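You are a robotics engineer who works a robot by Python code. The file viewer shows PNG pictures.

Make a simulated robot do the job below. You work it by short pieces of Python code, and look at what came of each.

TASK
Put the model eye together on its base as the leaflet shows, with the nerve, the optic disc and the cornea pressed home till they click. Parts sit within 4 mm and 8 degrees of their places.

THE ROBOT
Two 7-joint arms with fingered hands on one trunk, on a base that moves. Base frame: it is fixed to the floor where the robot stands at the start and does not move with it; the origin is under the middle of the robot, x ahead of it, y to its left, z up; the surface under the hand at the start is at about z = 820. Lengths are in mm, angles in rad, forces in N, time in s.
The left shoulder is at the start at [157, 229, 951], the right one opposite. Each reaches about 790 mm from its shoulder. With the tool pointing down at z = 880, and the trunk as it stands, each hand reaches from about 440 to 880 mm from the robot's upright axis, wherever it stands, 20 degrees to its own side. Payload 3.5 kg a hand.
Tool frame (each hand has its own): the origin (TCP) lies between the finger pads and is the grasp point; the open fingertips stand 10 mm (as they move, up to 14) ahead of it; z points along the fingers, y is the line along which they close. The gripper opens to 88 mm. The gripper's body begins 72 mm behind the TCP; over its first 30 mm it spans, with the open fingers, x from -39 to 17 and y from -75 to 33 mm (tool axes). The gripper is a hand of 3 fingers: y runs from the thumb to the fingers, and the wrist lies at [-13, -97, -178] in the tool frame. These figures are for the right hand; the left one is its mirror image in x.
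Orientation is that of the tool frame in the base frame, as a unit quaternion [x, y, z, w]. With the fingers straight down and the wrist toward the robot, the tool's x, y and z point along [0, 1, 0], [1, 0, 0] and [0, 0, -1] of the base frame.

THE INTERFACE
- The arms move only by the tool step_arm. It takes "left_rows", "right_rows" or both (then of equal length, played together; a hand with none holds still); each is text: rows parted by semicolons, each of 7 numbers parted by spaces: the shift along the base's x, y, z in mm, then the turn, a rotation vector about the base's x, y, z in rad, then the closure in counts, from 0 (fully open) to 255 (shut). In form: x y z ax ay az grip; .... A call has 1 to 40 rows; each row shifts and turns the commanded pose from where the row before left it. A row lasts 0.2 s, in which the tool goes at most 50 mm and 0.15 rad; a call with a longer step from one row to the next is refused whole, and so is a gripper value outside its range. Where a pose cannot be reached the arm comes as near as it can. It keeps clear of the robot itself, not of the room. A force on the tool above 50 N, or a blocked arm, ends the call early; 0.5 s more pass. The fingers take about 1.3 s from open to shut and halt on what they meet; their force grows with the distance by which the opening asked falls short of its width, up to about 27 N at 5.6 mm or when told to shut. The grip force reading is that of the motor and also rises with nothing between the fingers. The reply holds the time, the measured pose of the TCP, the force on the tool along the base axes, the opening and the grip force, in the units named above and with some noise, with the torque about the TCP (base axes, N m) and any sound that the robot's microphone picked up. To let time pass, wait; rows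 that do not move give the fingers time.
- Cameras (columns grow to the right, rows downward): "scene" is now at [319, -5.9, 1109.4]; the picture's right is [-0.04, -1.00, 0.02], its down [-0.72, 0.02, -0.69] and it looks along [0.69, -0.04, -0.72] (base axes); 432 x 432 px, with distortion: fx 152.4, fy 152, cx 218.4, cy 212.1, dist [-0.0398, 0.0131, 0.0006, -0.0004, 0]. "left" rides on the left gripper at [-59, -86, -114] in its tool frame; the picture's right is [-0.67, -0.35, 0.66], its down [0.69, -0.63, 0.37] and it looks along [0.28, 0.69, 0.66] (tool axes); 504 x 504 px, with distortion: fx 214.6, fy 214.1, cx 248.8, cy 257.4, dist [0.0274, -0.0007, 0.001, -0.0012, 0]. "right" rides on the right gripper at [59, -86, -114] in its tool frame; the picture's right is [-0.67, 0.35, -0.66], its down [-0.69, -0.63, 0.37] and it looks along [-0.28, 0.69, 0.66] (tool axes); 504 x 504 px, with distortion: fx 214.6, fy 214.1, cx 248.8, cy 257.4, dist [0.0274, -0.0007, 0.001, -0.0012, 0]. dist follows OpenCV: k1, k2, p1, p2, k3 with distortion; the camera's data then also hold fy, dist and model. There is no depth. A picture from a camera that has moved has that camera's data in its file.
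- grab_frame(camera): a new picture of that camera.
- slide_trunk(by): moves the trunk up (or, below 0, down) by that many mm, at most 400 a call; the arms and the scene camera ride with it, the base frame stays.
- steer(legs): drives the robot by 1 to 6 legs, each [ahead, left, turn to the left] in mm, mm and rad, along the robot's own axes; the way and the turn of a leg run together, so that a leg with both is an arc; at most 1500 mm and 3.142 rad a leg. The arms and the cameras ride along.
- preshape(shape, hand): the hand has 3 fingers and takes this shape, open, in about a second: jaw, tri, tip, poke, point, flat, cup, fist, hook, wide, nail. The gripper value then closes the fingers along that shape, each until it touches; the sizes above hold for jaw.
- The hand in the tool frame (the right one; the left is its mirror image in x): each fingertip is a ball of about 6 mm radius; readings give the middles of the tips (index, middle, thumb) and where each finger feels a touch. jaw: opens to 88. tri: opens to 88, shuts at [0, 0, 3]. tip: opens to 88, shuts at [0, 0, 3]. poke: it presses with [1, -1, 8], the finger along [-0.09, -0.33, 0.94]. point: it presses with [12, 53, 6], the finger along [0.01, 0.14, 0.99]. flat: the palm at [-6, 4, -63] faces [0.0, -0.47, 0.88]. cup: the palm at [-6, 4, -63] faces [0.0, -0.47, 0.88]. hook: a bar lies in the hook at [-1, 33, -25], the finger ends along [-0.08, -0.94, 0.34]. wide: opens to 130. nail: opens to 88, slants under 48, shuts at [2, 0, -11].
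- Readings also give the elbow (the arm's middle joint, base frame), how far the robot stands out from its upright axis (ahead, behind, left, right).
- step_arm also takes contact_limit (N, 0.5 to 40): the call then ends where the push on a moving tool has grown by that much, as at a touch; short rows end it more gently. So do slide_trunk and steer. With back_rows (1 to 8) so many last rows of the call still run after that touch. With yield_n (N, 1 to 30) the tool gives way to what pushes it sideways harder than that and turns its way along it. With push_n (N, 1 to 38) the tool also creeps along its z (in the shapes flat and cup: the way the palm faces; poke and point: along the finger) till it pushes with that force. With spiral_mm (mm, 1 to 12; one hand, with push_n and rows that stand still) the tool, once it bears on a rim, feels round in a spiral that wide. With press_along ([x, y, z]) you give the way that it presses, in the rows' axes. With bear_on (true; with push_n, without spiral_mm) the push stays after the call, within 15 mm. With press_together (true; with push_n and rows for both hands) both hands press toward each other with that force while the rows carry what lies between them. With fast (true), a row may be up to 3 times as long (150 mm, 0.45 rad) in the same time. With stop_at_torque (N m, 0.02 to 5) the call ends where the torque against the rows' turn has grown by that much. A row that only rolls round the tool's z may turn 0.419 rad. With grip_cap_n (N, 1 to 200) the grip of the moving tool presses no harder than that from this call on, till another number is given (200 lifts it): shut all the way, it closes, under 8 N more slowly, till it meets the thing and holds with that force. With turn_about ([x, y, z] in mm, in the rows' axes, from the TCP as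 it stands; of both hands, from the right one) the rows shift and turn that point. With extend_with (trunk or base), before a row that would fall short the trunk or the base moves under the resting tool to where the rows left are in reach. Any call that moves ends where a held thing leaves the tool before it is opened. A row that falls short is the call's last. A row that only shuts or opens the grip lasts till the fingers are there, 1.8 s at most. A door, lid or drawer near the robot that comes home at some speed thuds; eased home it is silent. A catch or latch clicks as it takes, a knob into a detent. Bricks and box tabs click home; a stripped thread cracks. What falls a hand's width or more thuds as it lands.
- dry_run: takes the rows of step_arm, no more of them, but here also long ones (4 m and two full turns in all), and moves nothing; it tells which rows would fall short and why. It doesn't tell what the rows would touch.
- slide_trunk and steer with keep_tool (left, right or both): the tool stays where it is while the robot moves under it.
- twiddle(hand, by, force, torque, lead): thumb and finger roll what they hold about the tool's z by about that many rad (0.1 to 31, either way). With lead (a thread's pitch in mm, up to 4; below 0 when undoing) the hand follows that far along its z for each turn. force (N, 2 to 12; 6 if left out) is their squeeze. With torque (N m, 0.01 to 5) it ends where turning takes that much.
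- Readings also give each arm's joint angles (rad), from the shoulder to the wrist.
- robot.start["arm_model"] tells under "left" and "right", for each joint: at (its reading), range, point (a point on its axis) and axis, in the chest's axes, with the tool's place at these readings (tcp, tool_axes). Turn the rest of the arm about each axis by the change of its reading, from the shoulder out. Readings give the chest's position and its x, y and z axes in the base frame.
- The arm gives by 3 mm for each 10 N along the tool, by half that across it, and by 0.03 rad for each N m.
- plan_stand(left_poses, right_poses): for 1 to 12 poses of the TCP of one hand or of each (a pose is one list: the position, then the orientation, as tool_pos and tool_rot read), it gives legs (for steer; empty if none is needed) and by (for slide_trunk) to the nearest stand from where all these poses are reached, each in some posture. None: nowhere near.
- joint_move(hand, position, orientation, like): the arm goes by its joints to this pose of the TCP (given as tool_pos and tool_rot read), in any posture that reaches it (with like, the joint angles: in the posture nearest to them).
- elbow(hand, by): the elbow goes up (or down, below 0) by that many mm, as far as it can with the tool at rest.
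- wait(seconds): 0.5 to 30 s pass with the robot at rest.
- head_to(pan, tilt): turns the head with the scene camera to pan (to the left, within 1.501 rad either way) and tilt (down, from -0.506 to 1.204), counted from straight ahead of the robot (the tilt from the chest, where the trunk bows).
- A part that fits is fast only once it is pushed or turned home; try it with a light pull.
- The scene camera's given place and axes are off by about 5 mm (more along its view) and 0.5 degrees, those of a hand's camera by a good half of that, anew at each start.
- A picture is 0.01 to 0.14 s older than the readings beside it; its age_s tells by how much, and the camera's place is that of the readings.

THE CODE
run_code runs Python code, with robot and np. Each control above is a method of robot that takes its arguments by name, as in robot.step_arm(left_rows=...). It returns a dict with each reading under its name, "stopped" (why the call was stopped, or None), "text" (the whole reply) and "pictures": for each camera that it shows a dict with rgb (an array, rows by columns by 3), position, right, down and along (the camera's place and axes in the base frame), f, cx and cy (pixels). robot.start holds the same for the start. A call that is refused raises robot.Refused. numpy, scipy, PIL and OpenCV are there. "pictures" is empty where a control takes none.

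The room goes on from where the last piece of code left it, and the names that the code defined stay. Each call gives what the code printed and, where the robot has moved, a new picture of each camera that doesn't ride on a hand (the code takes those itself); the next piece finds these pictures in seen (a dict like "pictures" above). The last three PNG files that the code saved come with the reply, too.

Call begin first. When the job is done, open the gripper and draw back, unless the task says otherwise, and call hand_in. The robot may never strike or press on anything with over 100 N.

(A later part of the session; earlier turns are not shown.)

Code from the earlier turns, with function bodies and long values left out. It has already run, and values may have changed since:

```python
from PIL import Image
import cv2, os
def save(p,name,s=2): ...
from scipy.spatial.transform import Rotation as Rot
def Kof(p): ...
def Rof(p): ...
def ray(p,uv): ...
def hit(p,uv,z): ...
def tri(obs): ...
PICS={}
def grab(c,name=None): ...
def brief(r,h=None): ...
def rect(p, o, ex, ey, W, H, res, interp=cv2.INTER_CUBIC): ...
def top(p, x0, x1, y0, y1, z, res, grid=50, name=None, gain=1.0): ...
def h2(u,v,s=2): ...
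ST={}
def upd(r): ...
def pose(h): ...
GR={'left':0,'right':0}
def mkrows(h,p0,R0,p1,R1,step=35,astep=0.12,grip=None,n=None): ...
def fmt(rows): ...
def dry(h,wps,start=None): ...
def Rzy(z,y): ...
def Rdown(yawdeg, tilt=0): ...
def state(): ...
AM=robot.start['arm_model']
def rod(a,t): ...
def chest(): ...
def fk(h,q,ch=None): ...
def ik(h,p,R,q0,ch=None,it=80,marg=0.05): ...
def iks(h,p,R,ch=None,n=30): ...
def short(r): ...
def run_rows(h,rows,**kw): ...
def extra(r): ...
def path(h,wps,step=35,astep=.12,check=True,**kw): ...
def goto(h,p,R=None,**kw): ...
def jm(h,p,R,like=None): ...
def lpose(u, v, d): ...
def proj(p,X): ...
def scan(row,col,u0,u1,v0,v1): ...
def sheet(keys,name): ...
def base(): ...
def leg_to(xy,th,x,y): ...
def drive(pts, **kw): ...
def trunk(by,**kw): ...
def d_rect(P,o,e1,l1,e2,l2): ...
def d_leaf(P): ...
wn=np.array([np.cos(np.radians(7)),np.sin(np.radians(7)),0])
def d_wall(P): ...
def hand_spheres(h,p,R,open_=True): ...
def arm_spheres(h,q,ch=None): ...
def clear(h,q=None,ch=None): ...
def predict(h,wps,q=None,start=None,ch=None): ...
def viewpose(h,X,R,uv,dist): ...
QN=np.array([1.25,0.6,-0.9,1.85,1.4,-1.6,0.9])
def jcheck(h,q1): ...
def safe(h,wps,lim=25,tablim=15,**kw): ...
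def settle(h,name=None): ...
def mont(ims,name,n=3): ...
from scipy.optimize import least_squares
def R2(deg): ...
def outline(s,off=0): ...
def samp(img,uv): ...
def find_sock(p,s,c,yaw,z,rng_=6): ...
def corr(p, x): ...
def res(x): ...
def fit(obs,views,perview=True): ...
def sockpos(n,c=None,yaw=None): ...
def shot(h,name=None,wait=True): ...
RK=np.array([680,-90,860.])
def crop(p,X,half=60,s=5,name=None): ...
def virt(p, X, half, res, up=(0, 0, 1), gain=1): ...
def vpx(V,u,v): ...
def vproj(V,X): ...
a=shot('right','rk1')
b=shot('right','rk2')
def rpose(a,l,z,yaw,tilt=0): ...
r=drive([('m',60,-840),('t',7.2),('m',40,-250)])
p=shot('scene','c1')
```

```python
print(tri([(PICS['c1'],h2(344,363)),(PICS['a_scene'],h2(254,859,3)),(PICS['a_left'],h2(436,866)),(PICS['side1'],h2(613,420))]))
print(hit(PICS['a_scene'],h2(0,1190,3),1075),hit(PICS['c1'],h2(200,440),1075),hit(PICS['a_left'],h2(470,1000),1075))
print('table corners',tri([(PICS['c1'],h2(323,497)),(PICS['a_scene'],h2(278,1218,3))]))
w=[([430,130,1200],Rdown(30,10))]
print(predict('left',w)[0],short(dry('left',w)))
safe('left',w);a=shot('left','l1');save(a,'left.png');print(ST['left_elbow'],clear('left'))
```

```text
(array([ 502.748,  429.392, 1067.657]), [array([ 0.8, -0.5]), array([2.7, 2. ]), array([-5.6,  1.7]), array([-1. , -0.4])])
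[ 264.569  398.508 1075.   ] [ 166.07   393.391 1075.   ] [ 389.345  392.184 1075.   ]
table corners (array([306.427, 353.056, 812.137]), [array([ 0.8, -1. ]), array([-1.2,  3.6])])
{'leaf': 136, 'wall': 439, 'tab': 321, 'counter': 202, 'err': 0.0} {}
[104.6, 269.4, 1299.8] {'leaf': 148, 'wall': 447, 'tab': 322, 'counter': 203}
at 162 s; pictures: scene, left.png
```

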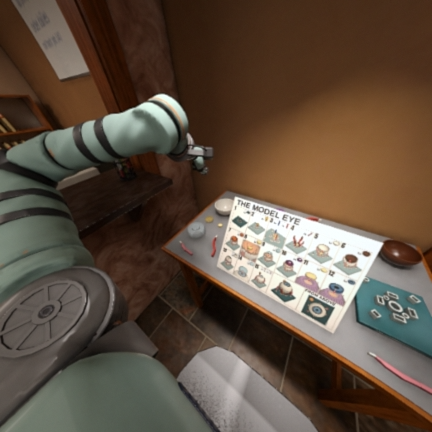

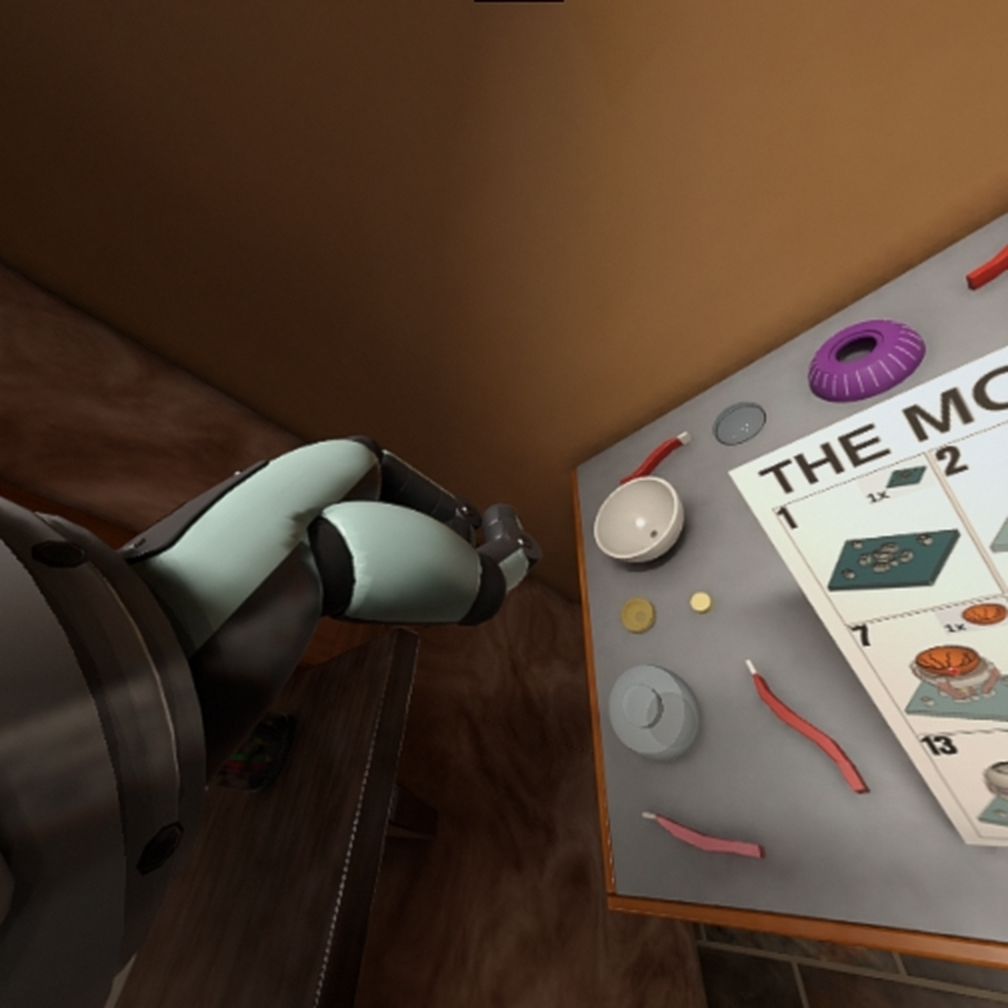

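```python
print(tri([(PICS['l1'],h2(400,628)),(PICS['a_left'],h2(422,866)),(PICS['a_scene'],h2(254,859,3))]))
print(tri([(PICS['l1'],h2(418,637)),(PICS['a_left'],h2(437,868))]))
def grip(h,g,n=1,**kw):
    GR[h]=int(g); r=upd(robot.step_arm(**{h+'_rows':fmt([[0,0,0,0,0,0,int(g)]]*n)},**kw)); extra(r); return r
def shape(h,s):
    r=upd(robot.preshape(shape=s,hand=h)); GR[h]=0; extra(r); return r
safe('left',[rpose(430,170,1220,-30,15)])
TIPS={};ims=[]
for s in ['jaw','tri','tip','nail','wide']:
    shape('left',s)
    for g in [0,60,120,170,210,235,255]:
        r=grip('left',g); TIPS[s,g]=(r['left_opening'],np.array(r['left_fingertips'])); print(s,g,r['left_opening'],r['left_fingertips'],r['left_finger_force'])
        if g==210: ims.append(crop(grab('left'),(230,280),70,3)[0])
grip('left',0)
mont(ims,'t1.png')
```

```text
(array([ 508.835,  439.733, 1067.427]), [array([0.1, 0.1]), array([-1.9,  0.6]), array([1. , 0.7])])
(array([ 500.901,  424.23 , 1052.98 ]), [array([-0.3,  0.4]), array([ 0.1, -0.5])])
jaw 0 81.3 [[-5.4, 49.2, 2.1], [8.7, 50.0, 3.7], [-0.2, -50.8, 1.5]] 0.1
jaw 60 68.1 [[-5.5, 38.3, 3.9], [8.8, 39.9, 3.1], [0.0, -38.7, 2.9]] 0.1
jaw 120 43.9 [[-5.5, 28.5, 2.7], [9.2, 29.0, 2.9], [-0.5, -28.1, 3.0]] 0.3
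jaw 170 28.2 [[-4.9, 19.5, 3.4], [9.4, 19.8, 3.7], [0.0, -19.3, 1.9]] 0.0
jaw 210 15.1 [[-4.7, 11.3, 3.6], [9.4, 13.8, 3.3], [-1.4, -10.6, 1.2]] 0.1
jaw 235 6.1 [[-4.7, 7.2, 3.2], [9.1, 8.2, 2.1], [0.3, -5.2, 1.2]] 0.0
jaw 255 0.0 [[-5.3, 1.4, 2.4], [9.6, 0.8, 1.8], [1.4, 0.0, 0.6]] 26.9
tri 0 87.9 [[-6.6, 48.9, 1.7], [6.7, 49.5, 2.9], [-0.8, -50.3, 0.6]] 0.1
tri 60 67.0 [[-7.4, 40.1, 4.6], [7.5, 38.4, 2.6], [-0.3, -37.6, 3.0]] 0.0
tri 120 46.5 [[-8.2, 29.0, 3.4], [7.1, 28.8, 3.2], [-0.3, -30.0, 3.2]] 0.0
tri 170 27.3 [[-6.7, 18.6, 2.9], [6.7, 19.4, 3.1], [-0.4, -17.9, 2.3]] 0.0
tri 210 15.8 [[-6.8, 10.7, 3.0], [7.1, 11.7, 2.0], [-0.3, -9.3, 1.2]] 0.1
tri 235 8.2 [[-7.1, 7.9, 2.9], [7.3, 8.8, 3.4], [0.2, -8.4, 0.6]] 0.1
tri 255 0.0 [[-8.2, 2.0, 2.6], [7.8, 0.3, 2.0], [-0.5, 0.9, 1.6]] 27.0
tip 0 77.8 [[-0.4, 45.8, 3.2], [7.9, -2.6, -39.5], [0.2, -50.3, 1.2]] 0.0
tip 60 67.3 [[0.3, 39.4, 3.1], [7.9, -2.6, -39.5], [-0.2, -40.5, 2.5]] 0.1
tip 120 45.6 [[-0.3, 29.3, 4.0], [7.9, -2.6, -39.5], [0.0, -29.0, 2.9]] 0.1
tip 170 24.0 [[-0.4, 20.0, 3.2], [7.5, -4.0, -39.5], [-0.1, -20.0, 2.5]] 0.1
tip 210 13.3 [[0.5, 12.8, 3.0], [7.3, -3.7, -40.4], [0.6, -12.0, 1.7]] 0.1
tip 235 5.1 [[-1.3, 7.9, 2.4], [7.5, -2.6, -39.6], [0.4, -8.8, 1.8]] 0.0
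tip 255 0.0 [[-1.1, 2.8, 3.7], [6.1, -3.4, -42.6], [1.7, -2.1, 2.5]] 26.5
nail 0 78.6 [[0.6, 44.1, 2.8], [8.0, -3.5, -39.2], [0.1, -49.8, 0.7]] 0.0
nail 60 69.1 [[0.6, 38.0, 2.5], [8.0, -3.2, -39.7], [0.0, -38.3, 1.1]] 0.0
nail 120 47.5 [[-0.5, 29.2, -9.9], [8.2, -2.7, -39.3], [0.4, -29.8, -10.7]] 0.1
nail 170 29.6 [[-0.2, 19.5, -10.5], [8.2, -2.7, -39.3], [-1.0, -22.4, -11.3]] 0.0
nail 210 15.3 [[-1.8, 12.2, -11.2], [7.1, -2.4, -40.0], [-2.0, -12.6, -12.0]] 0.1
nail 235 6.0 [[-3.6, 8.8, -10.0], [7.1, -2.4, -40.0], [-2.3, -9.8, -12.0]] 0.1
nail 255 0.1 [[-3.2, 3.5, -10.3], [7.1, -2.4, -40.0], [-1.1, -5.5, -11.2]] 27.1
wide 0 129.1 [[-5.4, 69.8, -12.3], [8.4, 71.0, -10.5], [-0.1, -70.3, -12.7]] 0.0
wide 60 99.7 [[-5.0, 53.5, -0.5], [9.3, 54.9, 1.3], [0.6, -55.7, -1.9]] 0.1
wide 120 68.0 [[-5.4, 39.4, 4.0], [9.2, 39.6, 3.0], [-0.3, -39.1, 3.1]] 0.0
wide 170 43.2 [[-4.8, 26.3, 3.8], [9.2, 28.0, 3.1], [-0.7, -28.2, 3.0]] 0.2
wide 210 22.6 [[-5.1, 18.2, 3.7], [7.7, 17.4, 3.4], [0.1, -18.3, 2.4]] 0.0
wide 235 9.3 [[-5.2, 11.0, 4.4], [9.1, 10.1, 2.5], [0.1, -11.2, 2.8]] 0.0
wide 255 0.2 [[-6.3, 2.0, 3.6], [9.3, 2.1, 2.1], [0.7, -1.0, 2.5]] 27.1
at 209 s; pictures: scene, t1.png
```

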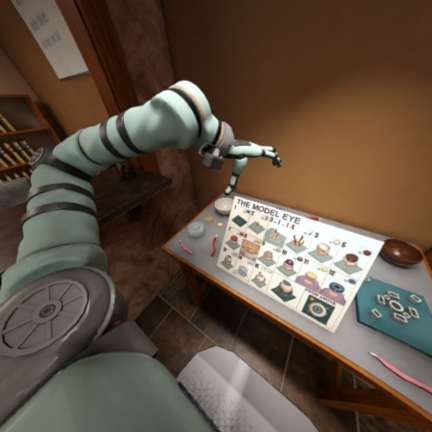

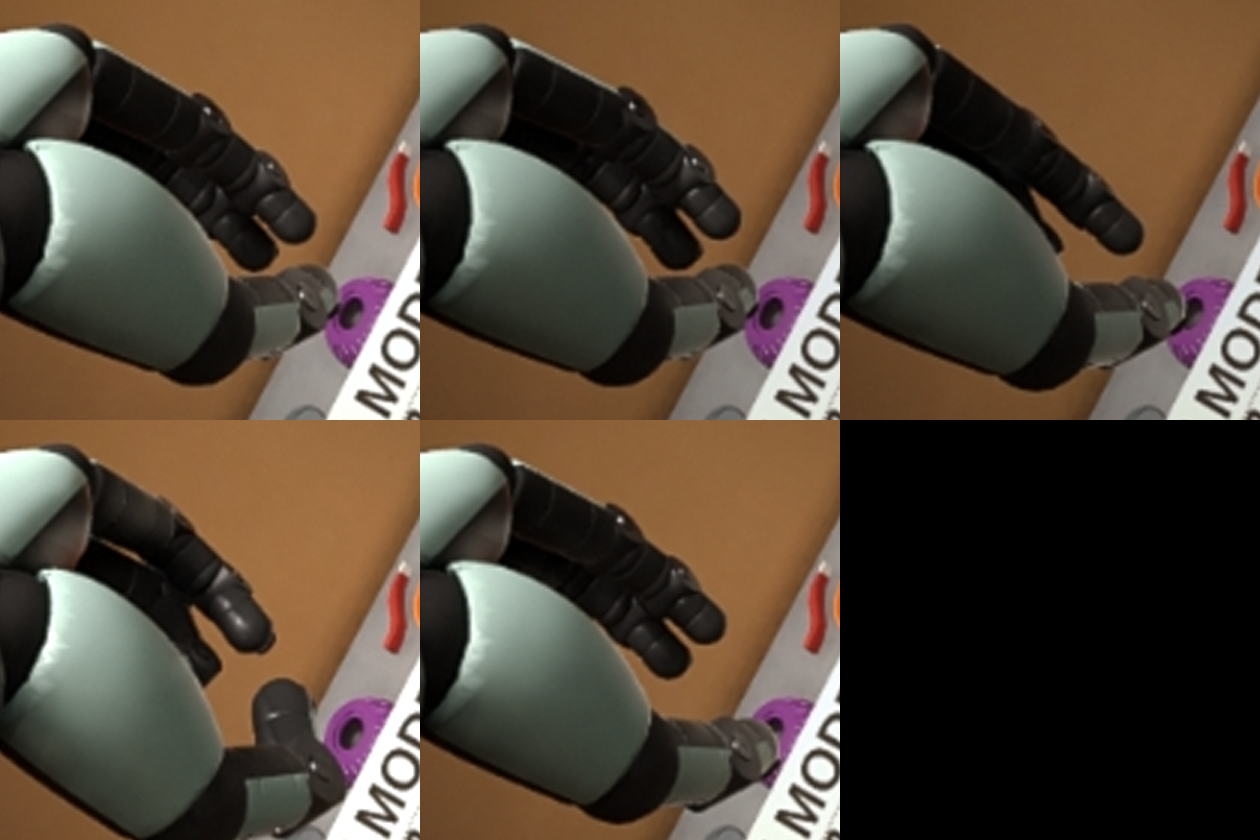

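```python
shape('left','tri')
CT=np.array([[934,104,25.9],[1121,23,10.0],[1185,3,5.9],[1262.5,-16.7,2.3],[1377,-30,0]])
def mkchest(x,y,thd,z):
    a=np.interp(z,CT[:,0],CT[:,1]);pt=np.interp(z,CT[:,0],CT[:,2])
    return np.r_[np.array([x,y])+R2(thd)@[a,0],z],Rot.from_euler('ZY',[thd,pt],degrees=True).as_matrix()
print(mkchest(39.4,-254.2,np.degrees(.111),ST['chest position'][2]),chest())
def d_edge(x,y): return (np.array([312-x,350-y])@wn[:2])
def evalpose(h,p,R,ch,seeds=None):
    out=[]
    for q0 in seeds or [QN,[1.8,.7,-1.4,1.3,1.8,-1.2,.3],[1.2,1.2,-1.2,1.3,1.9,-1,-.2],[2.2,.7,-1.8,1.3,2.0,-1.0,.4]]:
        q,e,pts=ik(h,np.array(p,float),R,q0,ch,it=40)
        if e<3e-3:
            c=clear(h,q,ch); rg=AM[h]['rg']
            out.append((min(c['leaf'],c['wall'],c['counter']),round(min((q-rg[:,0]).min(),(rg[:,1]-q).min()),2),q.round(2),pts[3].round(),c))
    out.sort(key=lambda o:-o[0]);return out
rows=[]
for thd in [7,-15,-35,-55]:
  for y in [-30,40,110]:
    x=356-.126*y-235
    for z in [1120,1200,1270]:
        ch=mkchest(x,y,thd,z); best=[]
        for yaw in [-60,-80,-100,-120]:
            o1=evalpose('left',[672,0,875],Rdown(yaw),ch,[QN]);o2=evalpose('left',[686,-112,870],Rdown(yaw),ch,[QN])
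            best.append((o1[0][0] if o1 else -99,o2[0][0] if o2 else -99))
        print(thd,y,z,best)
```

```text
(array([  42.692, -253.833, 1184.   ]), array([[ 0.988, -0.111,  0.103],
       [ 0.11 ,  0.994,  0.012],
       [-0.104,  0.   ,  0.995]])) (array([  45.5, -254.5, 1184. ]), array([[ 0.988, -0.113,  0.104],
       [ 0.113,  0.994,  0.012],
       [-0.105,  0.   ,  0.995]]))
7 -30 1120 [(37, -4), (57, -8), (64, -99), (40, -99)]
7 -30 1200 [(24, -44), (37, -99), (23, -99), (-99, -99)]
7 -30 1270 [(9, -99), (-99, -99), (-99, -99), (-99, -99)]
7 40 1120 [(37, -24), (57, -99), (59, -99), (-99, -99)]
7 40 1200 [(23, -99), (32, -99), (-99, -99), (-99, -99)]
7 40 1270 [(-4, -99), (-99, -99), (-99, -99), (-99, -99)]
7 110 1120 [(12, -99), (16, -99), (-99, -99), (-99, -99)]
7 110 1200 [(13, -99), (-99, -99), (-99, -99), (-99, -99)]
7 110 1270 [(-99, -99), (-99, -99), (-99, -99), (-99, -99)]
-15 -30 1120 [(43, 39), (57, 55), (66, 56), (53, 35)]
-15 -30 1200 [(37, 12), (61, 21), (66, 12), (53, -28)]
-15 -30 1270 [(30, -17), (51, -14), (57, -33), (42, -99)]
-15 40 1120 [(43, 38), (54, 52), (66, 48), (53, 12)]
-15 40 1200 [(39, 7), (53, 12), (66, -10), (53, -99)]
-15 40 1270 [(33, -29), (53, -29), (57, -99), (-99, -99)]
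-15 110 1120 [(27, 28), (31, 37), (40, 14), (46, -99)]
-15 110 1200 [(37, -13), (49, -99), (66, -99), (52, -99)]
-15 110 1270 [(32, -99), (50, -99), (-99, -99), (-99, -99)]
-35 -30 1120 [(42, 42), (50, 63), (56, 61), (53, 41)]
-35 -30 1200 [(40, 32), (64, 50), (66, 56), (53, 41)]
-35 -30 1270 [(38, 15), (64, 32), (67, 32), (53, 15)]
-35 40 1120 [(26, 42), (30, 63), (49, 65), (53, 52)]
-35 40 1200 [(31, 37), (38, 53), (56, 58), (53, 41)]
-35 40 1270 [(40, 16), (64, 31), (66, 27), (53, 0)]
-35 110 1120 [(31, 42), (32, 63), (46, 65), (53, 52)]
-35 110 1200 [(24, 34), (30, 50), (50, 47), (53, 14)]
-35 110 1270 [(41, 9), (56, 19), (66, 0), (53, -99)]
-55 -30 1120 [(39, 42), (48, 63), (64, 48), (53, 26)]
-55 -30 1200 [(40, 42), (65, 63), (66, 65), (53, 49)]
-55 -30 1270 [(41, 42), (64, 63), (66, 65), (53, 52)]
-55 40 1120 [(28, 42), (64, 63), (66, 58), (53, 44)]
-55 40 1200 [(43, 42), (64, 63), (66, 65), (53, 52)]
-55 40 1270 [(43, 42), (64, 63), (66, 65), (53, 52)]
-55 110 1120 [(43, 42), (64, 63), (66, 65), (53, 52)]
-55 110 1200 [(43, 42), (64, 63), (66, 65), (53, 52)]
-55 110 1270 [(43, 40), (64, 60), (66, 65), (53, 52)]
at 210 s; pictures: scene
```

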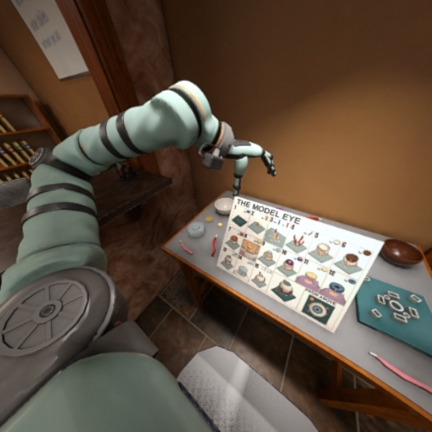

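```python
print(ST['left_elbow'],ST['right_elbow'],ST['stands out'])
r=drive([('t',-40),('m',40,0),('m',110,10)]);brief(r);print(clear('left'),clear('right'),ST['left_elbow'])
upd(robot.head_to(pan=.9,tilt=.6))
w=[([620,120,1220],Rdown(-70,10)),([700,140,1050],Rdown(-80,10))]
print(predict('left',w),short(dry('left',w)))
```

```text
[168.2, 259.3, 1286.4] [275.6, -742.1, 1248.5] [490.0, 265.0, 559.0, 579.0]
base [111.4, 13.7, -0.679] stopped None out [491.0, 257.0, 561.0, 576.0]
left pos [556.2, -120.8, 1219.8] rot [0.975, 0.18, 0.023, 0.129] F [0.2, -0.2, -0.9] open 86.0 gf 0.1
right pos [319.4, -411.6, 1230.6] rot [0.695, 0.707, 0.093, 0.092] F [0.2, -0.6, 0.2] open 80.8 gf 0.1
t 214.7 stopped None {}
{'leaf': 114, 'wall': 284, 'tab': 317, 'counter': 208} {'leaf': 275, 'wall': 618, 'tab': 311, 'counter': 530} [565.0, 283.6, 1286.6]
({'leaf': 111, 'wall': 174, 'tab': 246, 'counter': 155, 'err': 0.001}, array([ 1.545,  2.136, -1.747,  1.859,  2.852, -0.909, -0.943])) {}
at 216 s; pictures: scene
```

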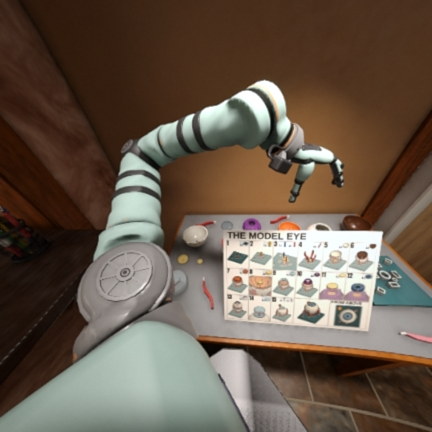

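```python
def jinfo(h): print(h,'pos',ST[h+'_tool_pos'],'q',ST[h+'_joint angles'],'elb',ST[h+'_elbow'],clear(h))
safe('left',[([640,90,1220],Rdown(-50,10))]);jinfo('left');a=shot('left','l2')
safe('left',[([710,110,1080],Rdown(-65,10))]);jinfo('left');b=shot('left','l3')
safe('left',[([730,60,990],Rdown(-75,10))]);jinfo('left');c=shot('left','l4')
save(c,'left.png')
mont([virt(q,[675,-50,860],110,2.8)[0] for q in (b,c)],'t1.png',2)
```

```text
left pos [639.1, 91.0, 1220.2] q [1.496, 2.309, -1.016, 2.189, 2.335, -1.105, 0.476] elb [399.5, 420.8, 1309.0] {'leaf': 137, 'wall': 260, 'tab': 317, 'counter': 164}
left pos [708.5, 109.8, 1082.1] q [1.515, 2.164, -1.585, 2.0, 2.452, -0.712, -0.407] elb [446.1, 414.0, 1290.2] {'leaf': 118, 'wall': 196, 'tab': 278, 'counter': 157}
left pos [729.9, 58.1, 988.7] q [1.442, 1.869, -1.751, 1.831, 2.712, -0.532, -0.927] elb [519.0, 363.6, 1271.2] {'leaf': 86, 'wall': 167, 'tab': 186, 'counter': 160}
at 223 s; pictures: scene, left.png, t1.png
```

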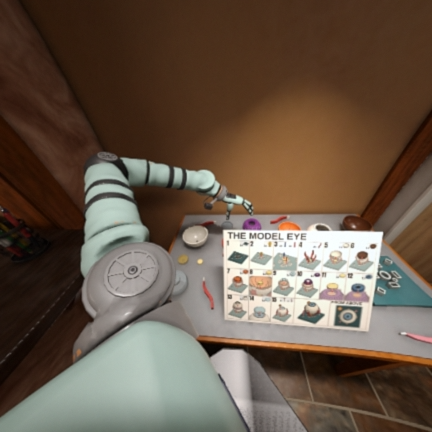

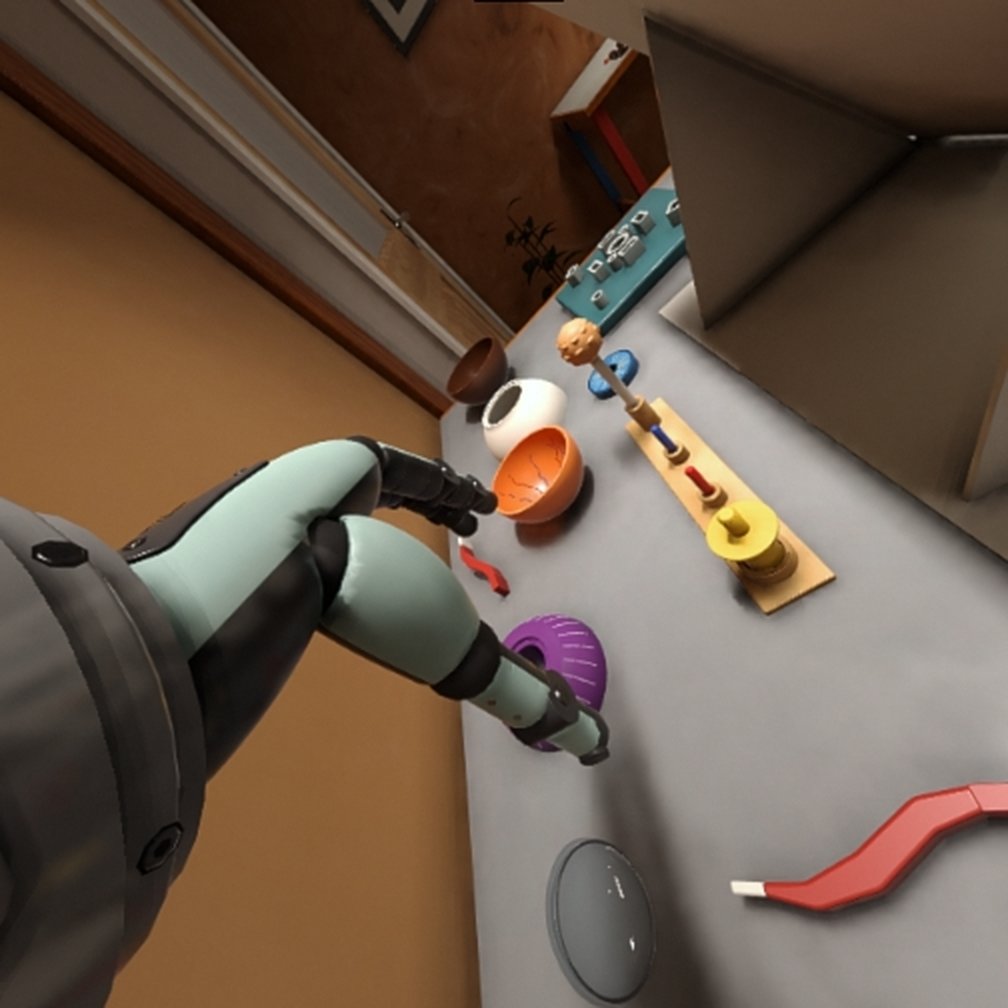

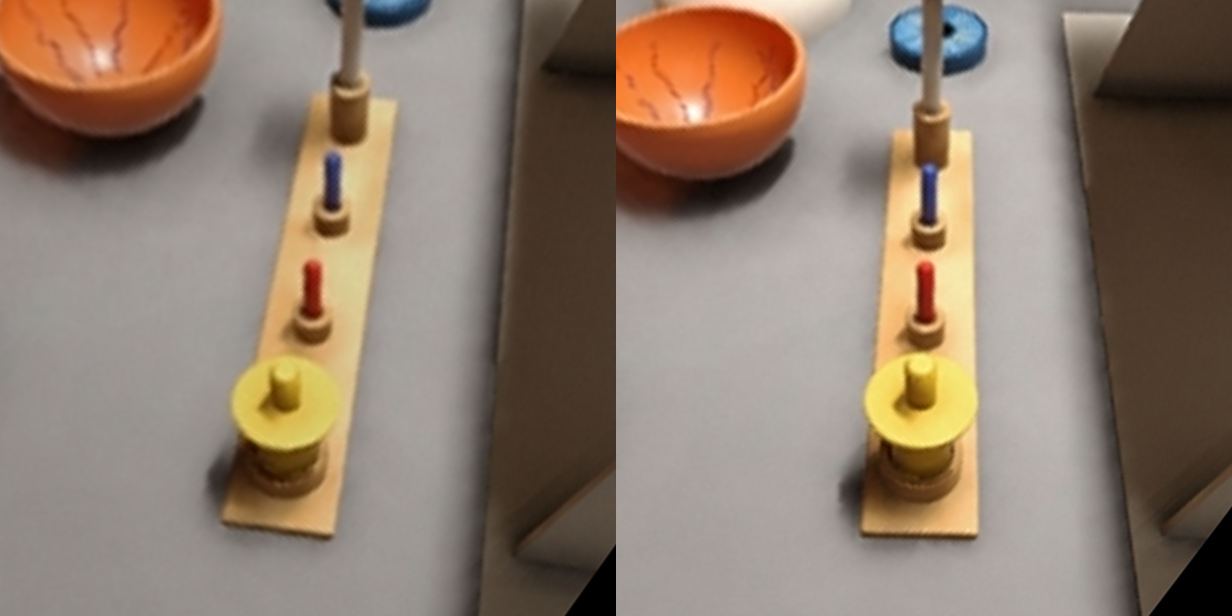

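```python
Vb=virt(b,[675,-50,860],110,2.8)[1];Vc=virt(c,[675,-50,860],110,2.8)[1]
Va=virt(PICS['rk1'],RK,130,2.4)[1];Vd=virt(PICS['rk2'],RK,130,2.4)[1]
print('pin top',tri([vpx(Vb,285,374),vpx(Vc,921-616,364),vpx(Va,303,162),vpx(Vd,946-624,174)]))
print('flange',tri([vpx(Vb,286,403),vpx(Vc,920-616,402),vpx(Va,303,197)]))
print('red top',tri([vpx(Vb,313,266),vpx(Vc,925-616,266),(PICS['a_left'],h2(718,545))]))
print('blue top',tri([vpx(Vb,332,157),vpx(Vc,929-616,168),vpx(Vd,931-624,342)]))
print('gland',tri([(c,h2(579,342)),vpx(Va,320,272),vpx(Vd,916-624,251)]))
r=upd(robot.elbow(hand='left',by=-60));jinfo('left')
safe('left',[([700,20,940],Rdown(-80,0))]);jinfo('left');d=shot('left','l5')
save(d,'left.png')
```

```text
pin top (array([668.272,  -5.267, 885.666]), [array([ 0.7, -0.7]), array([0.7, 0. ]), array([-0.2,  0.4]), array([0.6, 0.1])])
flange (array([668.71 ,  -4.672, 867.815]), [array([0.6, 0. ]), array([ 0. , -0.4]), array([0.3, 0.3])])
red top (array([676.486, -66.719, 862.584]), [array([ 0.8, -0.3]), array([0.9, 0.2]), array([-0.4, -0.7])])
blue top (array([ 684.628, -120.783,  864.263]), [array([ 0.2, -0.3]), array([-0.3,  0.5]), array([-0. , -0.1])])
gland (array([ 690.706, -172.983,  932.264]), [array([-0. ,  0.2]), array([-0.2,  0.5]), array([ 0.1, -0.4])])
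left pos [730.2, 58.1, 988.2] q [0.101, 1.703, -0.209, 1.782, 2.368, -0.724, -0.541] elb [514.7, 386.9, 1212.4] {'leaf': 87, 'wall': 167, 'tab': 186, 'counter': 97}
left pos [701.2, 21.2, 937.1] q [0.459, 1.546, -0.536, 1.836, 2.004, -0.895, -0.195] elb [540.9, 352.5, 1174.8] {'leaf': 58, 'wall': 189, 'tab': 133, 'counter': 79}
at 227 s; pictures: scene, left.png
```

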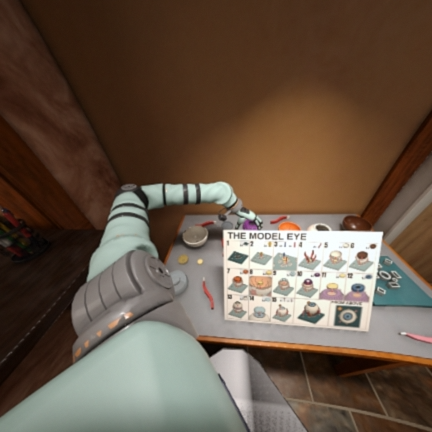

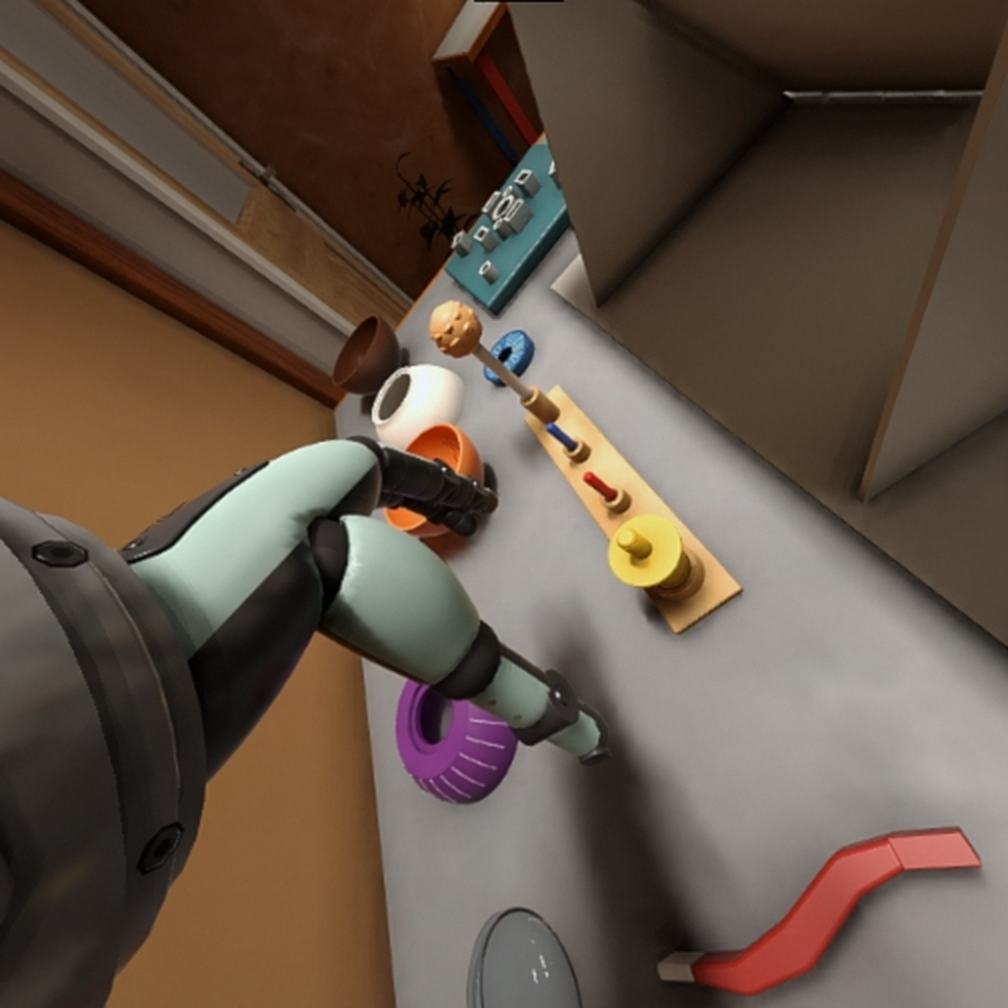

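```python
def chan(p,k):
    key='_c'+k
    if key not in p:
        f=p['rgb'].astype(np.float32); R_,G_,B_=f[...,0],f[...,1],f[...,2]
        v={'lum':(R_+G_+B_)/3,'R':R_,'G':G_,'B':B_,'yel':np.minimum(R_,G_)-B_,'red':R_-G_,'blue':B_-R_,'pur':B_-G_,'org':R_-B_}[k]
        p[key]=v
    return p[key]
def circ(c,ax,r,a0=0,a1=360,n=60,ref=None):
    ax=np.array(ax,float);ax/=np.linalg.norm(ax)
    ref=np.array([1.,0,0]) if ref is None else np.array(ref,float)
    e1=ref-ax*(ref@ax);e1/=np.linalg.norm(e1);e2=np.cross(ax,e1);a=np.radians(np.linspace(a0,a1,n))
    return np.array(c,float)+r*(np.cos(a)[:,None]*e1+np.sin(a)[:,None]*e2)
def seg(a,b,n=12): return np.linspace(np.array(a,float),np.array(b,float),n)
def sil(p,a,b,r,n=12):
    # both silhouette lines of a cylinder
    a=np.array(a,float);b=np.array(b,float);ax=(b-a)/np.linalg.norm(b-a);v=p['position']-a;v=v-ax*(v@ax);D=np.linalg.norm(v);v/=D;s=np.cross(ax,v)
    k=r/D;o=lambda sg:r*(k*v+sg*np.sqrt(1-k*k)*s)
    return [seg(a+o(1),b+o(1),n),seg(b+o(-1),a+o(-1),n)]
def axis(tx,ty): v=np.array([np.tan(np.radians(tx)),np.tan(np.radians(ty)),1]);return v/np.linalg.norm(v)
def efit(model,x0,views,free=None,wins=(4,2.5,1.5),gmin=4,prior=None,verbose=True):
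    # model(x,p)-> list of (pts, chan, sign); sign +1: channel higher on the left of the curve as seen (inside of a ccw curve)
    x=np.array(x0,float); free=list(range(len(x))) if free is None else list(free)
    for win in wins:
        M=[]
        for p in views:
            mm=[]
            for pts,k,sg in model(x,p):
                uv=proj(p,pts);t=np.gradient(uv,axis=0);t/=np.linalg.norm(t,axis=1)[:,None]+1e-9;n=np.c_[t[:,1],-t[:,0]]
                s=np.arange(-win-1,win+1.01,.25);img=chan(p,k)
                V=sum(samp(img,uv[:,None]+s[None,:,None]*n[:,None]+o*t[:,None]) for o in (-.8,0,.8))/3
                g=V[:,8:]-V[:,:-8];g=g/2;sc=s[4:-4]
                g=np.nan_to_num(g);g=np.abs(g) if sg==0 else g*sg
                i=np.argmax(g*np.exp(-.25*(sc/win)**2),1);gm=g[np.arange(len(g)),i]
                w=np.maximum(g-.6*gm[:,None],0)*(np.abs(sc[None]-sc[i][:,None])<=1.5)
                off=(w*sc).sum(1)/(w.sum(1)+1e-9);ok=(gm>gmin)&(np.abs(sc[i])<win-.1)
                mm.append((uv+off[:,None]*n,n,ok))
            M.append(mm)
        def res(y):
            xx=x.copy();xx[free]=y;out=[]
            for p,mm in zip(views,M):
                for (pts,k,sg),(q,n,ok) in zip(model(xx,p),mm): out.append(((proj(p,pts)-q)*n).sum(1)[ok])
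            if prior is not None: out.append(np.atleast_1d(prior(xx)))
            return np.concatenate(out)
        so=least_squares(res,x[free],loss='cauchy',f_scale=.4);x[free]=so.x
    if verbose:
        try: sd=np.sqrt(np.diag(np.linalg.inv(so.jac.T@so.jac)))*.4
        except Exception: sd=None
        print('fit',x.round(2),'n',len(so.fun),'med',np.median(np.abs(so.fun)).round(2),'sd',None if sd is None else sd.round(2))
    return x
def draw(im,V,curves,col=(0,255,0),dots=True):
    for c in curves:
        pts=c[0] if isinstance(c,tuple) else c
        uv=vproj(V,pts)
        if dots:
            for q in uv:
                if np.abs(q).max()<5000: cv2.circle(im,(int(round(q[0]*4)),int(round(q[1]*4))),4,col,-1,cv2.LINE_AA,2)
        else: cv2.polylines(im,[np.round(uv*4).astype(np.int32)],False,col,1,cv2.LINE_AA,2)
    return im
def ov(p,X,half,res,curves,gain=1,dots=True,up=(0,0,1)):
    im,V=virt(p,X,half,res,gain=gain,up=up); return draw(im,V,curves,dots=dots)
def m_nerve(x,p):
    c=x[:3];ax=axis(x[3],x[4]);rf,rp,hp,rs=x[5:9];v=p['position']-c
    L=[(circ(c,ax,rf,70,290,40,v),'yel',1),(circ(c,ax,rf,-60,60,20,v),'G',1),(circ(c+ax*hp,ax,rp-.8,-70,70,10,v),'G',1)]
    L+=[(s,'yel',1) for s in sil(p,c-ax*33,c-ax*22,rs,6)]
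    return L
NV=[PICS[k] for k in ('l3','l4','l5')]
xn=efit(m_nerve,[668.7,-4.7,867.8,0,0,18,4.5,18,10],NV,free=[0,1,2,3,4,5,7,8],prior=lambda x:x[3:5]*.3)
mont([ov(p,xn[:3]-[0,0,8],40,5.3,m_nerve(xn,p)) for p in NV],'t1.png')
```

```text
fit [669.21  -6.87 866.35   0.68   1.01  18.01   4.5   17.86  11.16] n 229 med 0.4 sd [0.16 0.62 0.98 0.41 0.76 0.12 0.49 0.2 ]
at 227 s; pictures: t1.png
```

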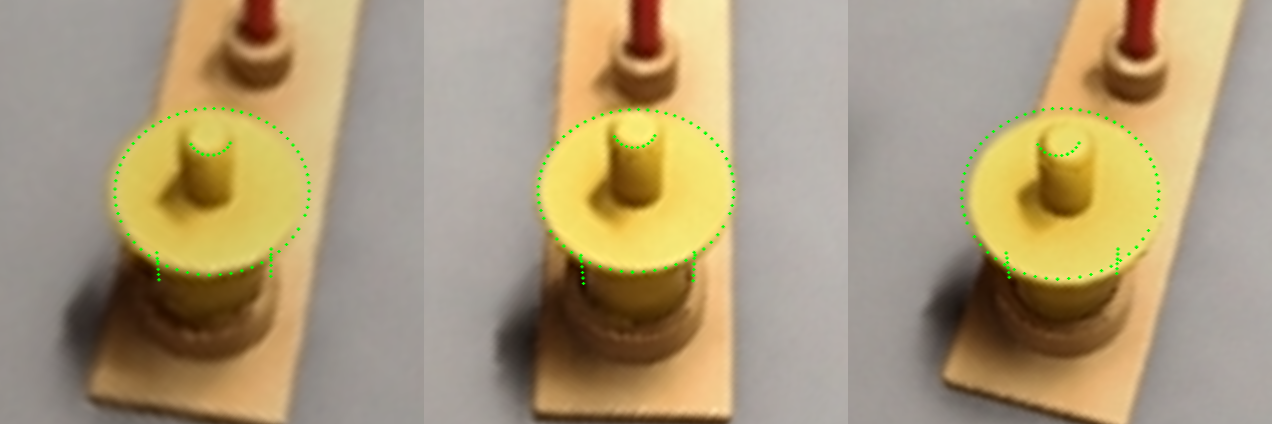

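```python
def fine(h,p,R=None,tol=.5,it=2,**kw):
    p=np.array(p,float);R=R if R is not None else pose(h)[1]
    r=goto(h,p,R,check=False,**kw)
    for i in range(it):
        if r['stopped']: break
        state();p0,R0=pose(h)
        if np.linalg.norm(p0-p)<tol and (R*R0.inv()).magnitude()<.006: break
        r=goto(h,p,R,check=False,**kw)
    return r
grip('left',165)
Rn=Rdown(-88,0)
safe('left',[([669,-4,925],Rn)]);fine('left',[669,-4.5,902],Rn);jinfo('left');e=shot('left','l6')
xe=efit(m_nerve,[669,-5.5,867.3,0,0,18,4.5,18,10],[e],free=[0,1],wins=(4,2.5,1.5))
Image.fromarray(ov(e,xe[:3]+[0,0,10],50,7,m_nerve(xe,e))).save('t1.png');print(ST['left_fingertips'])
```

```text
left pos [668.5, -4.5, 902.7] q [0.471, 1.433, -0.585, 1.869, 1.922, -0.915, -0.241] elb [544.8, 343.7, 1139.3] {'leaf': 54, 'wall': 211, 'tab': 97, 'counter': 65}
fit [668.42  -6.91 867.3    0.     0.    18.     4.5   18.    10.  ] n 64 med 0.2 sd [0.11 0.08]
[[-7.0, 20.7, 2.9], [7.8, 20.9, 3.4], [0.5, -21.9, 1.7]]
at 233 s; pictures: scene, t1.png
```

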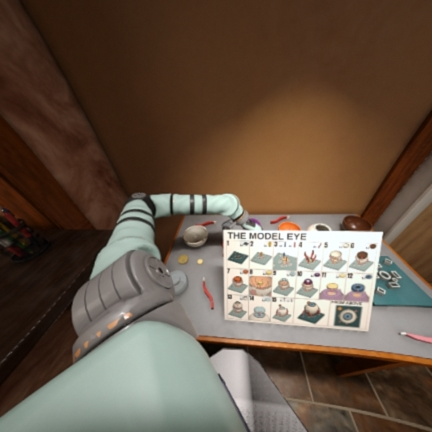

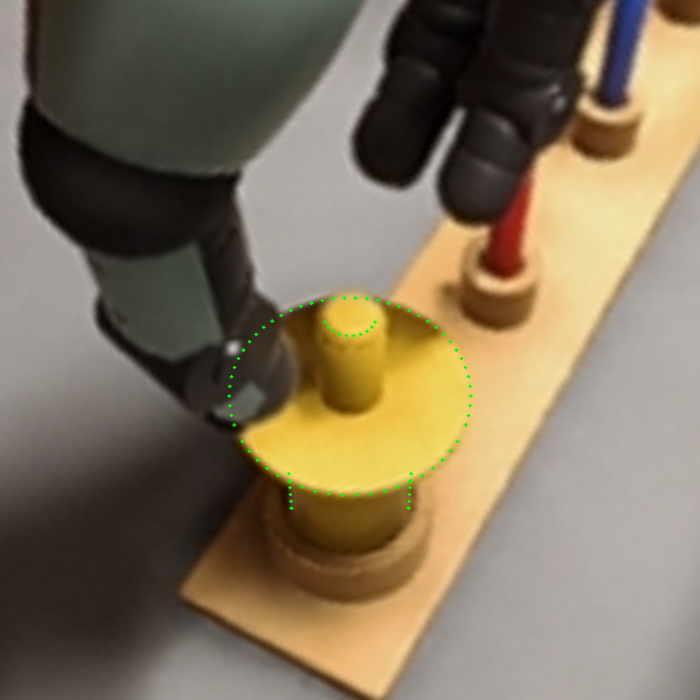

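```python
def show(h,*keys):
    print(h,'pos',ST[h+'_tool_pos'],'F',ST[h+'_contact_force'],'T',ST[h+'_torque'],'open',ST[h+'_opening'],'gf',ST[h+'_finger_force'],'tips',ST[h+'_fingertips'])
def rel(h,d,n=None,step=10,**kw):
    p,R=pose(h);return run_rows(h,mkrows(h,p,R,p+np.array(d,float),R,step=step,n=n),**kw)
def handview(h,half=45,res=6,off=(0,0,15),p=None,gain=1):
    p=p or shot(h);pp,R=p['tools'][h];return virt(p,pp+R.apply(off),half,res,up=R.apply([0,0,-1]),gain=gain)[0]
fine('left',[668.5,-5.4,895],Rn)
r=goto('left',[668.5,-5.4,879],Rn,step=5,contact_limit=4);show('left')
r=grip('left',255,grip_cap_n=20);state();show('left');i1=handview('left')
r=rel('left',[0,0,25],step=5,contact_limit=6);state();show('left');i2=handview('left')
mont([i1,i2],'t1.png',2)
```

```text
left pos [667.5, -6.0, 877.9] F [0.4, -0.3, -0.9] T [-0.01, -0.02, 0.03] open 32.2 gf 0.0 tips [[-7.0, 20.7, 2.9], [7.8, 20.9, 3.4], [0.5, -21.9, 1.7]]
  >> {'left_touch': [None, [10.9, 6.5, 9.7], None]}
left pos [667.3, -6.1, 878.3] F [-0.6, 0.1, 1.5] T [-0.01, -0.02, 0.02] open 14.3 gf 17.7 tips [[-7.7, 15.2, 2.9], [6.9, 3.6, 2.6], [-1.6, -12.8, 1.6]]
  >> {'left_touch': [[-4.1, 17.6, 11.0], [2.5, 1.6, 0.7], [-1.7, -4.1, 1.7]]}
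left pos [668.5, -5.1, 902.1] F [-0.3, 0.7, 0.1] T [0.02, -0.01, 0.02] open 3.7 gf 19.7 tips [[-8.1, 16.2, 4.2], [8.5, -2.8, 0.9], [-2.0, -7.1, 1.4]]
at 242 s; pictures: scene, t1.png
```

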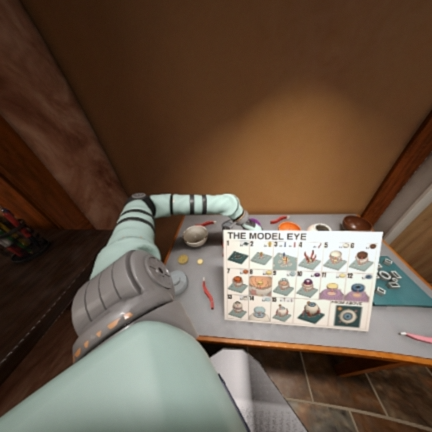

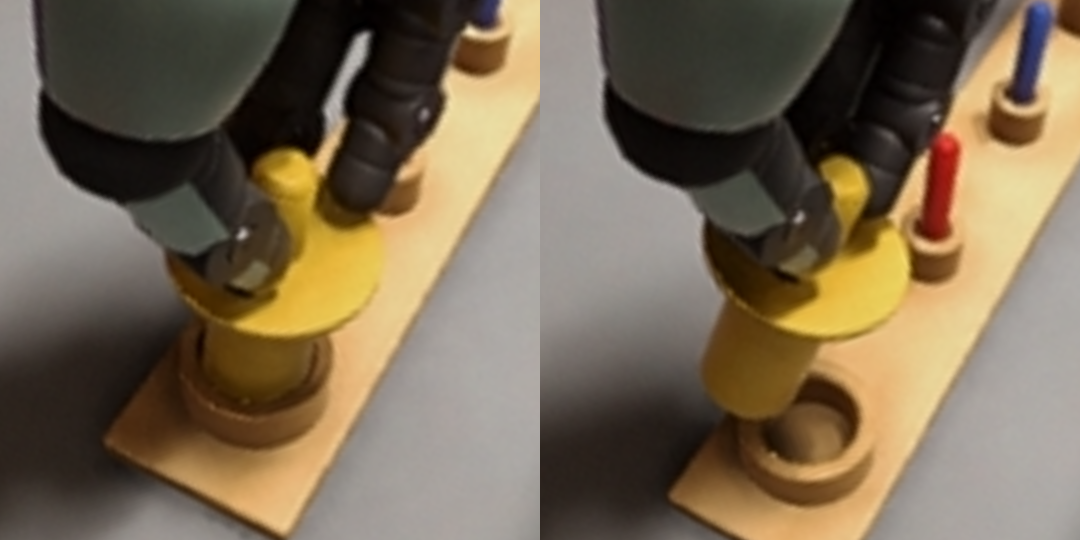

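```python
f=shot('left','n1');show('left')
im,V=virt(f,[668,-5,872],45,10);Image.fromarray(im).save('t1.png')
def m_nerve2(x,p):
    c=x[:3];ax=axis(x[3],x[4]);rf,Ls,rs=x[5:8];v=p['position']-c
    L=[(circ(c,ax,rf,40,110,20,v),'yel',1),(circ(c,ax,rf,-75,25,25,v),'G',1)]
    L+=[(s,'yel',1) for s in sil(p,c-ax*(Ls-2),c-ax*(Ls-14),rs,8)]
    L+=[(circ(c-ax*Ls,ax,rs-.5,-60,60,14,v),'yel',1)]
    return L
for q in [(500,525),(360,560),(240,690),(330,745)]: pass
print(f['position'])
```

```text
left pos [667.9, -4.7, 901.9] F [0.1, -0.9, -1.2] T [-0.01, 0.03, 0.02] open 0.3 gf 13.6 tips [[-6.7, 11.3, 2.8], [7.9, -6.5, 0.9], [-1.1, -5.3, 1.1]]
[ 603.858   80.48  1018.128]
at 242 s; pictures: scene, t1.png
```

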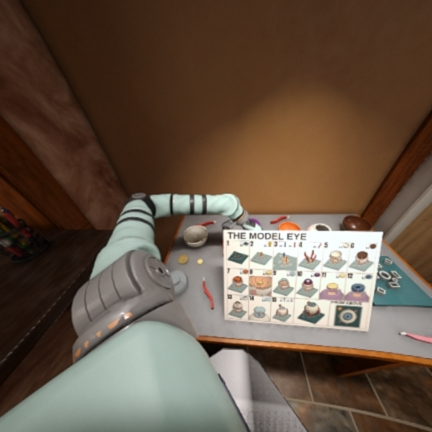

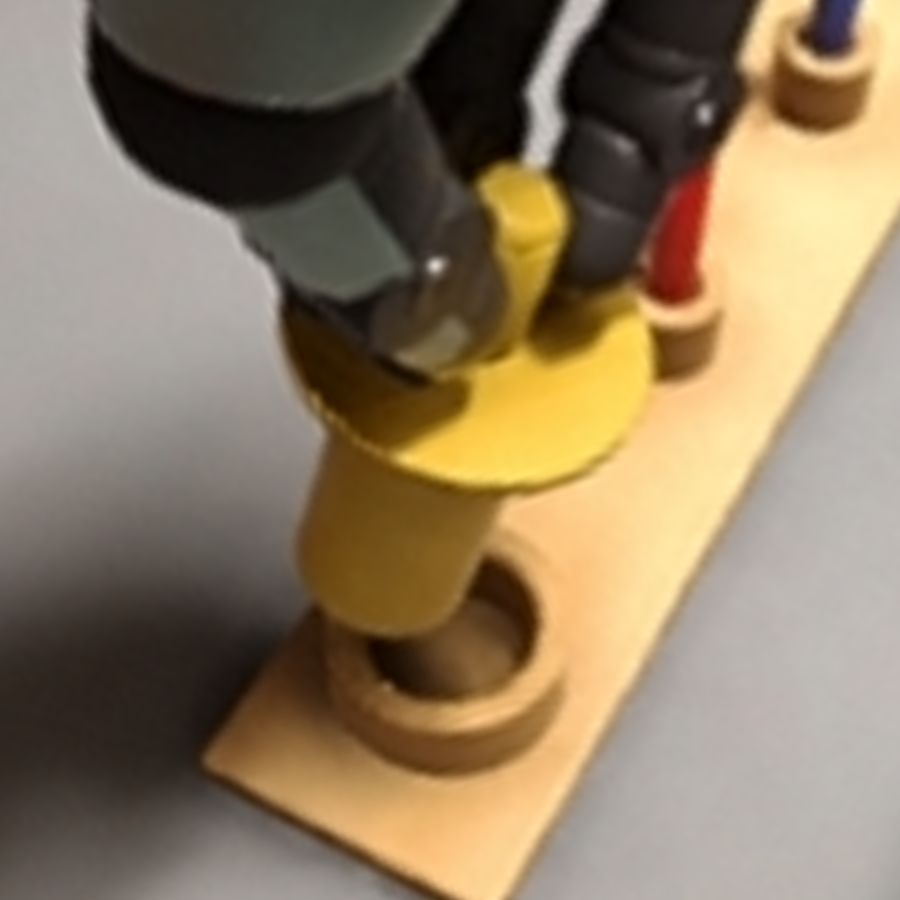

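```python
c0=hit(*vpx(V,468,365),891);b0=hit(*vpx(V,385,565),850);t0=hit(*vpx(V,447,625),835);print(c0,b0,t0)
ax=(c0-b0);x0=np.r_[c0,np.degrees(np.arctan(ax[0]/ax[2])),np.degrees(np.arctan(ax[1]/ax[2])),18,43.5,10]
xf=efit(m_nerve2,x0,[f],free=[0,1,2,3,4],prior=lambda x:(x[2]-891)*.5,gmin=3)
def m_tube(x,p):
    v=p['position']-x[:3]
    return [(circ(x[:3],[0,0,1],x[3],-30,150,30,v),'R',-1),(circ(x[:3],[0,0,1],x[4],-30,110,25,v),'R',1),(circ(x[:3]-[0,0,x[5]],[0,0,1],x[4],-50,50,20,v),'R',-1)]
xt=efit(m_tube,[t0[0],t0[1],835,11,14.5,11],[f],free=[0,1,3,4,5])
xt2=efit(m_tube,xt,[PICS['l3'],PICS['l4'],PICS['l5'],PICS['l6']],free=[0,1,2]) if 0 else None
Image.fromarray(draw(im.copy(),V,m_nerve2(xf,f)+m_tube(xt,f))).save('t1.png')
print('bottom',xf[:3]-axis(*xf[3:5])*43.5)
```

```text
[663.987  -2.428 891.   ] [673.887  -1.032 850.   ] [669.204  -6.117 835.   ]
fit [668.63  -9.1  886.73 -10.8   -6.68  18.    43.5   10.  ] n 61 med 0.12 sd [0.49 0.85 1.44 0.25 0.44]
fit [669.49  -6.52 835.    10.87  14.43  11.51] n 67 med 0.06 sd [0.15 0.1  0.12 0.16 0.32]
bottom [676.73   -4.121 844.284]
at 242 s; pictures: t1.png
```

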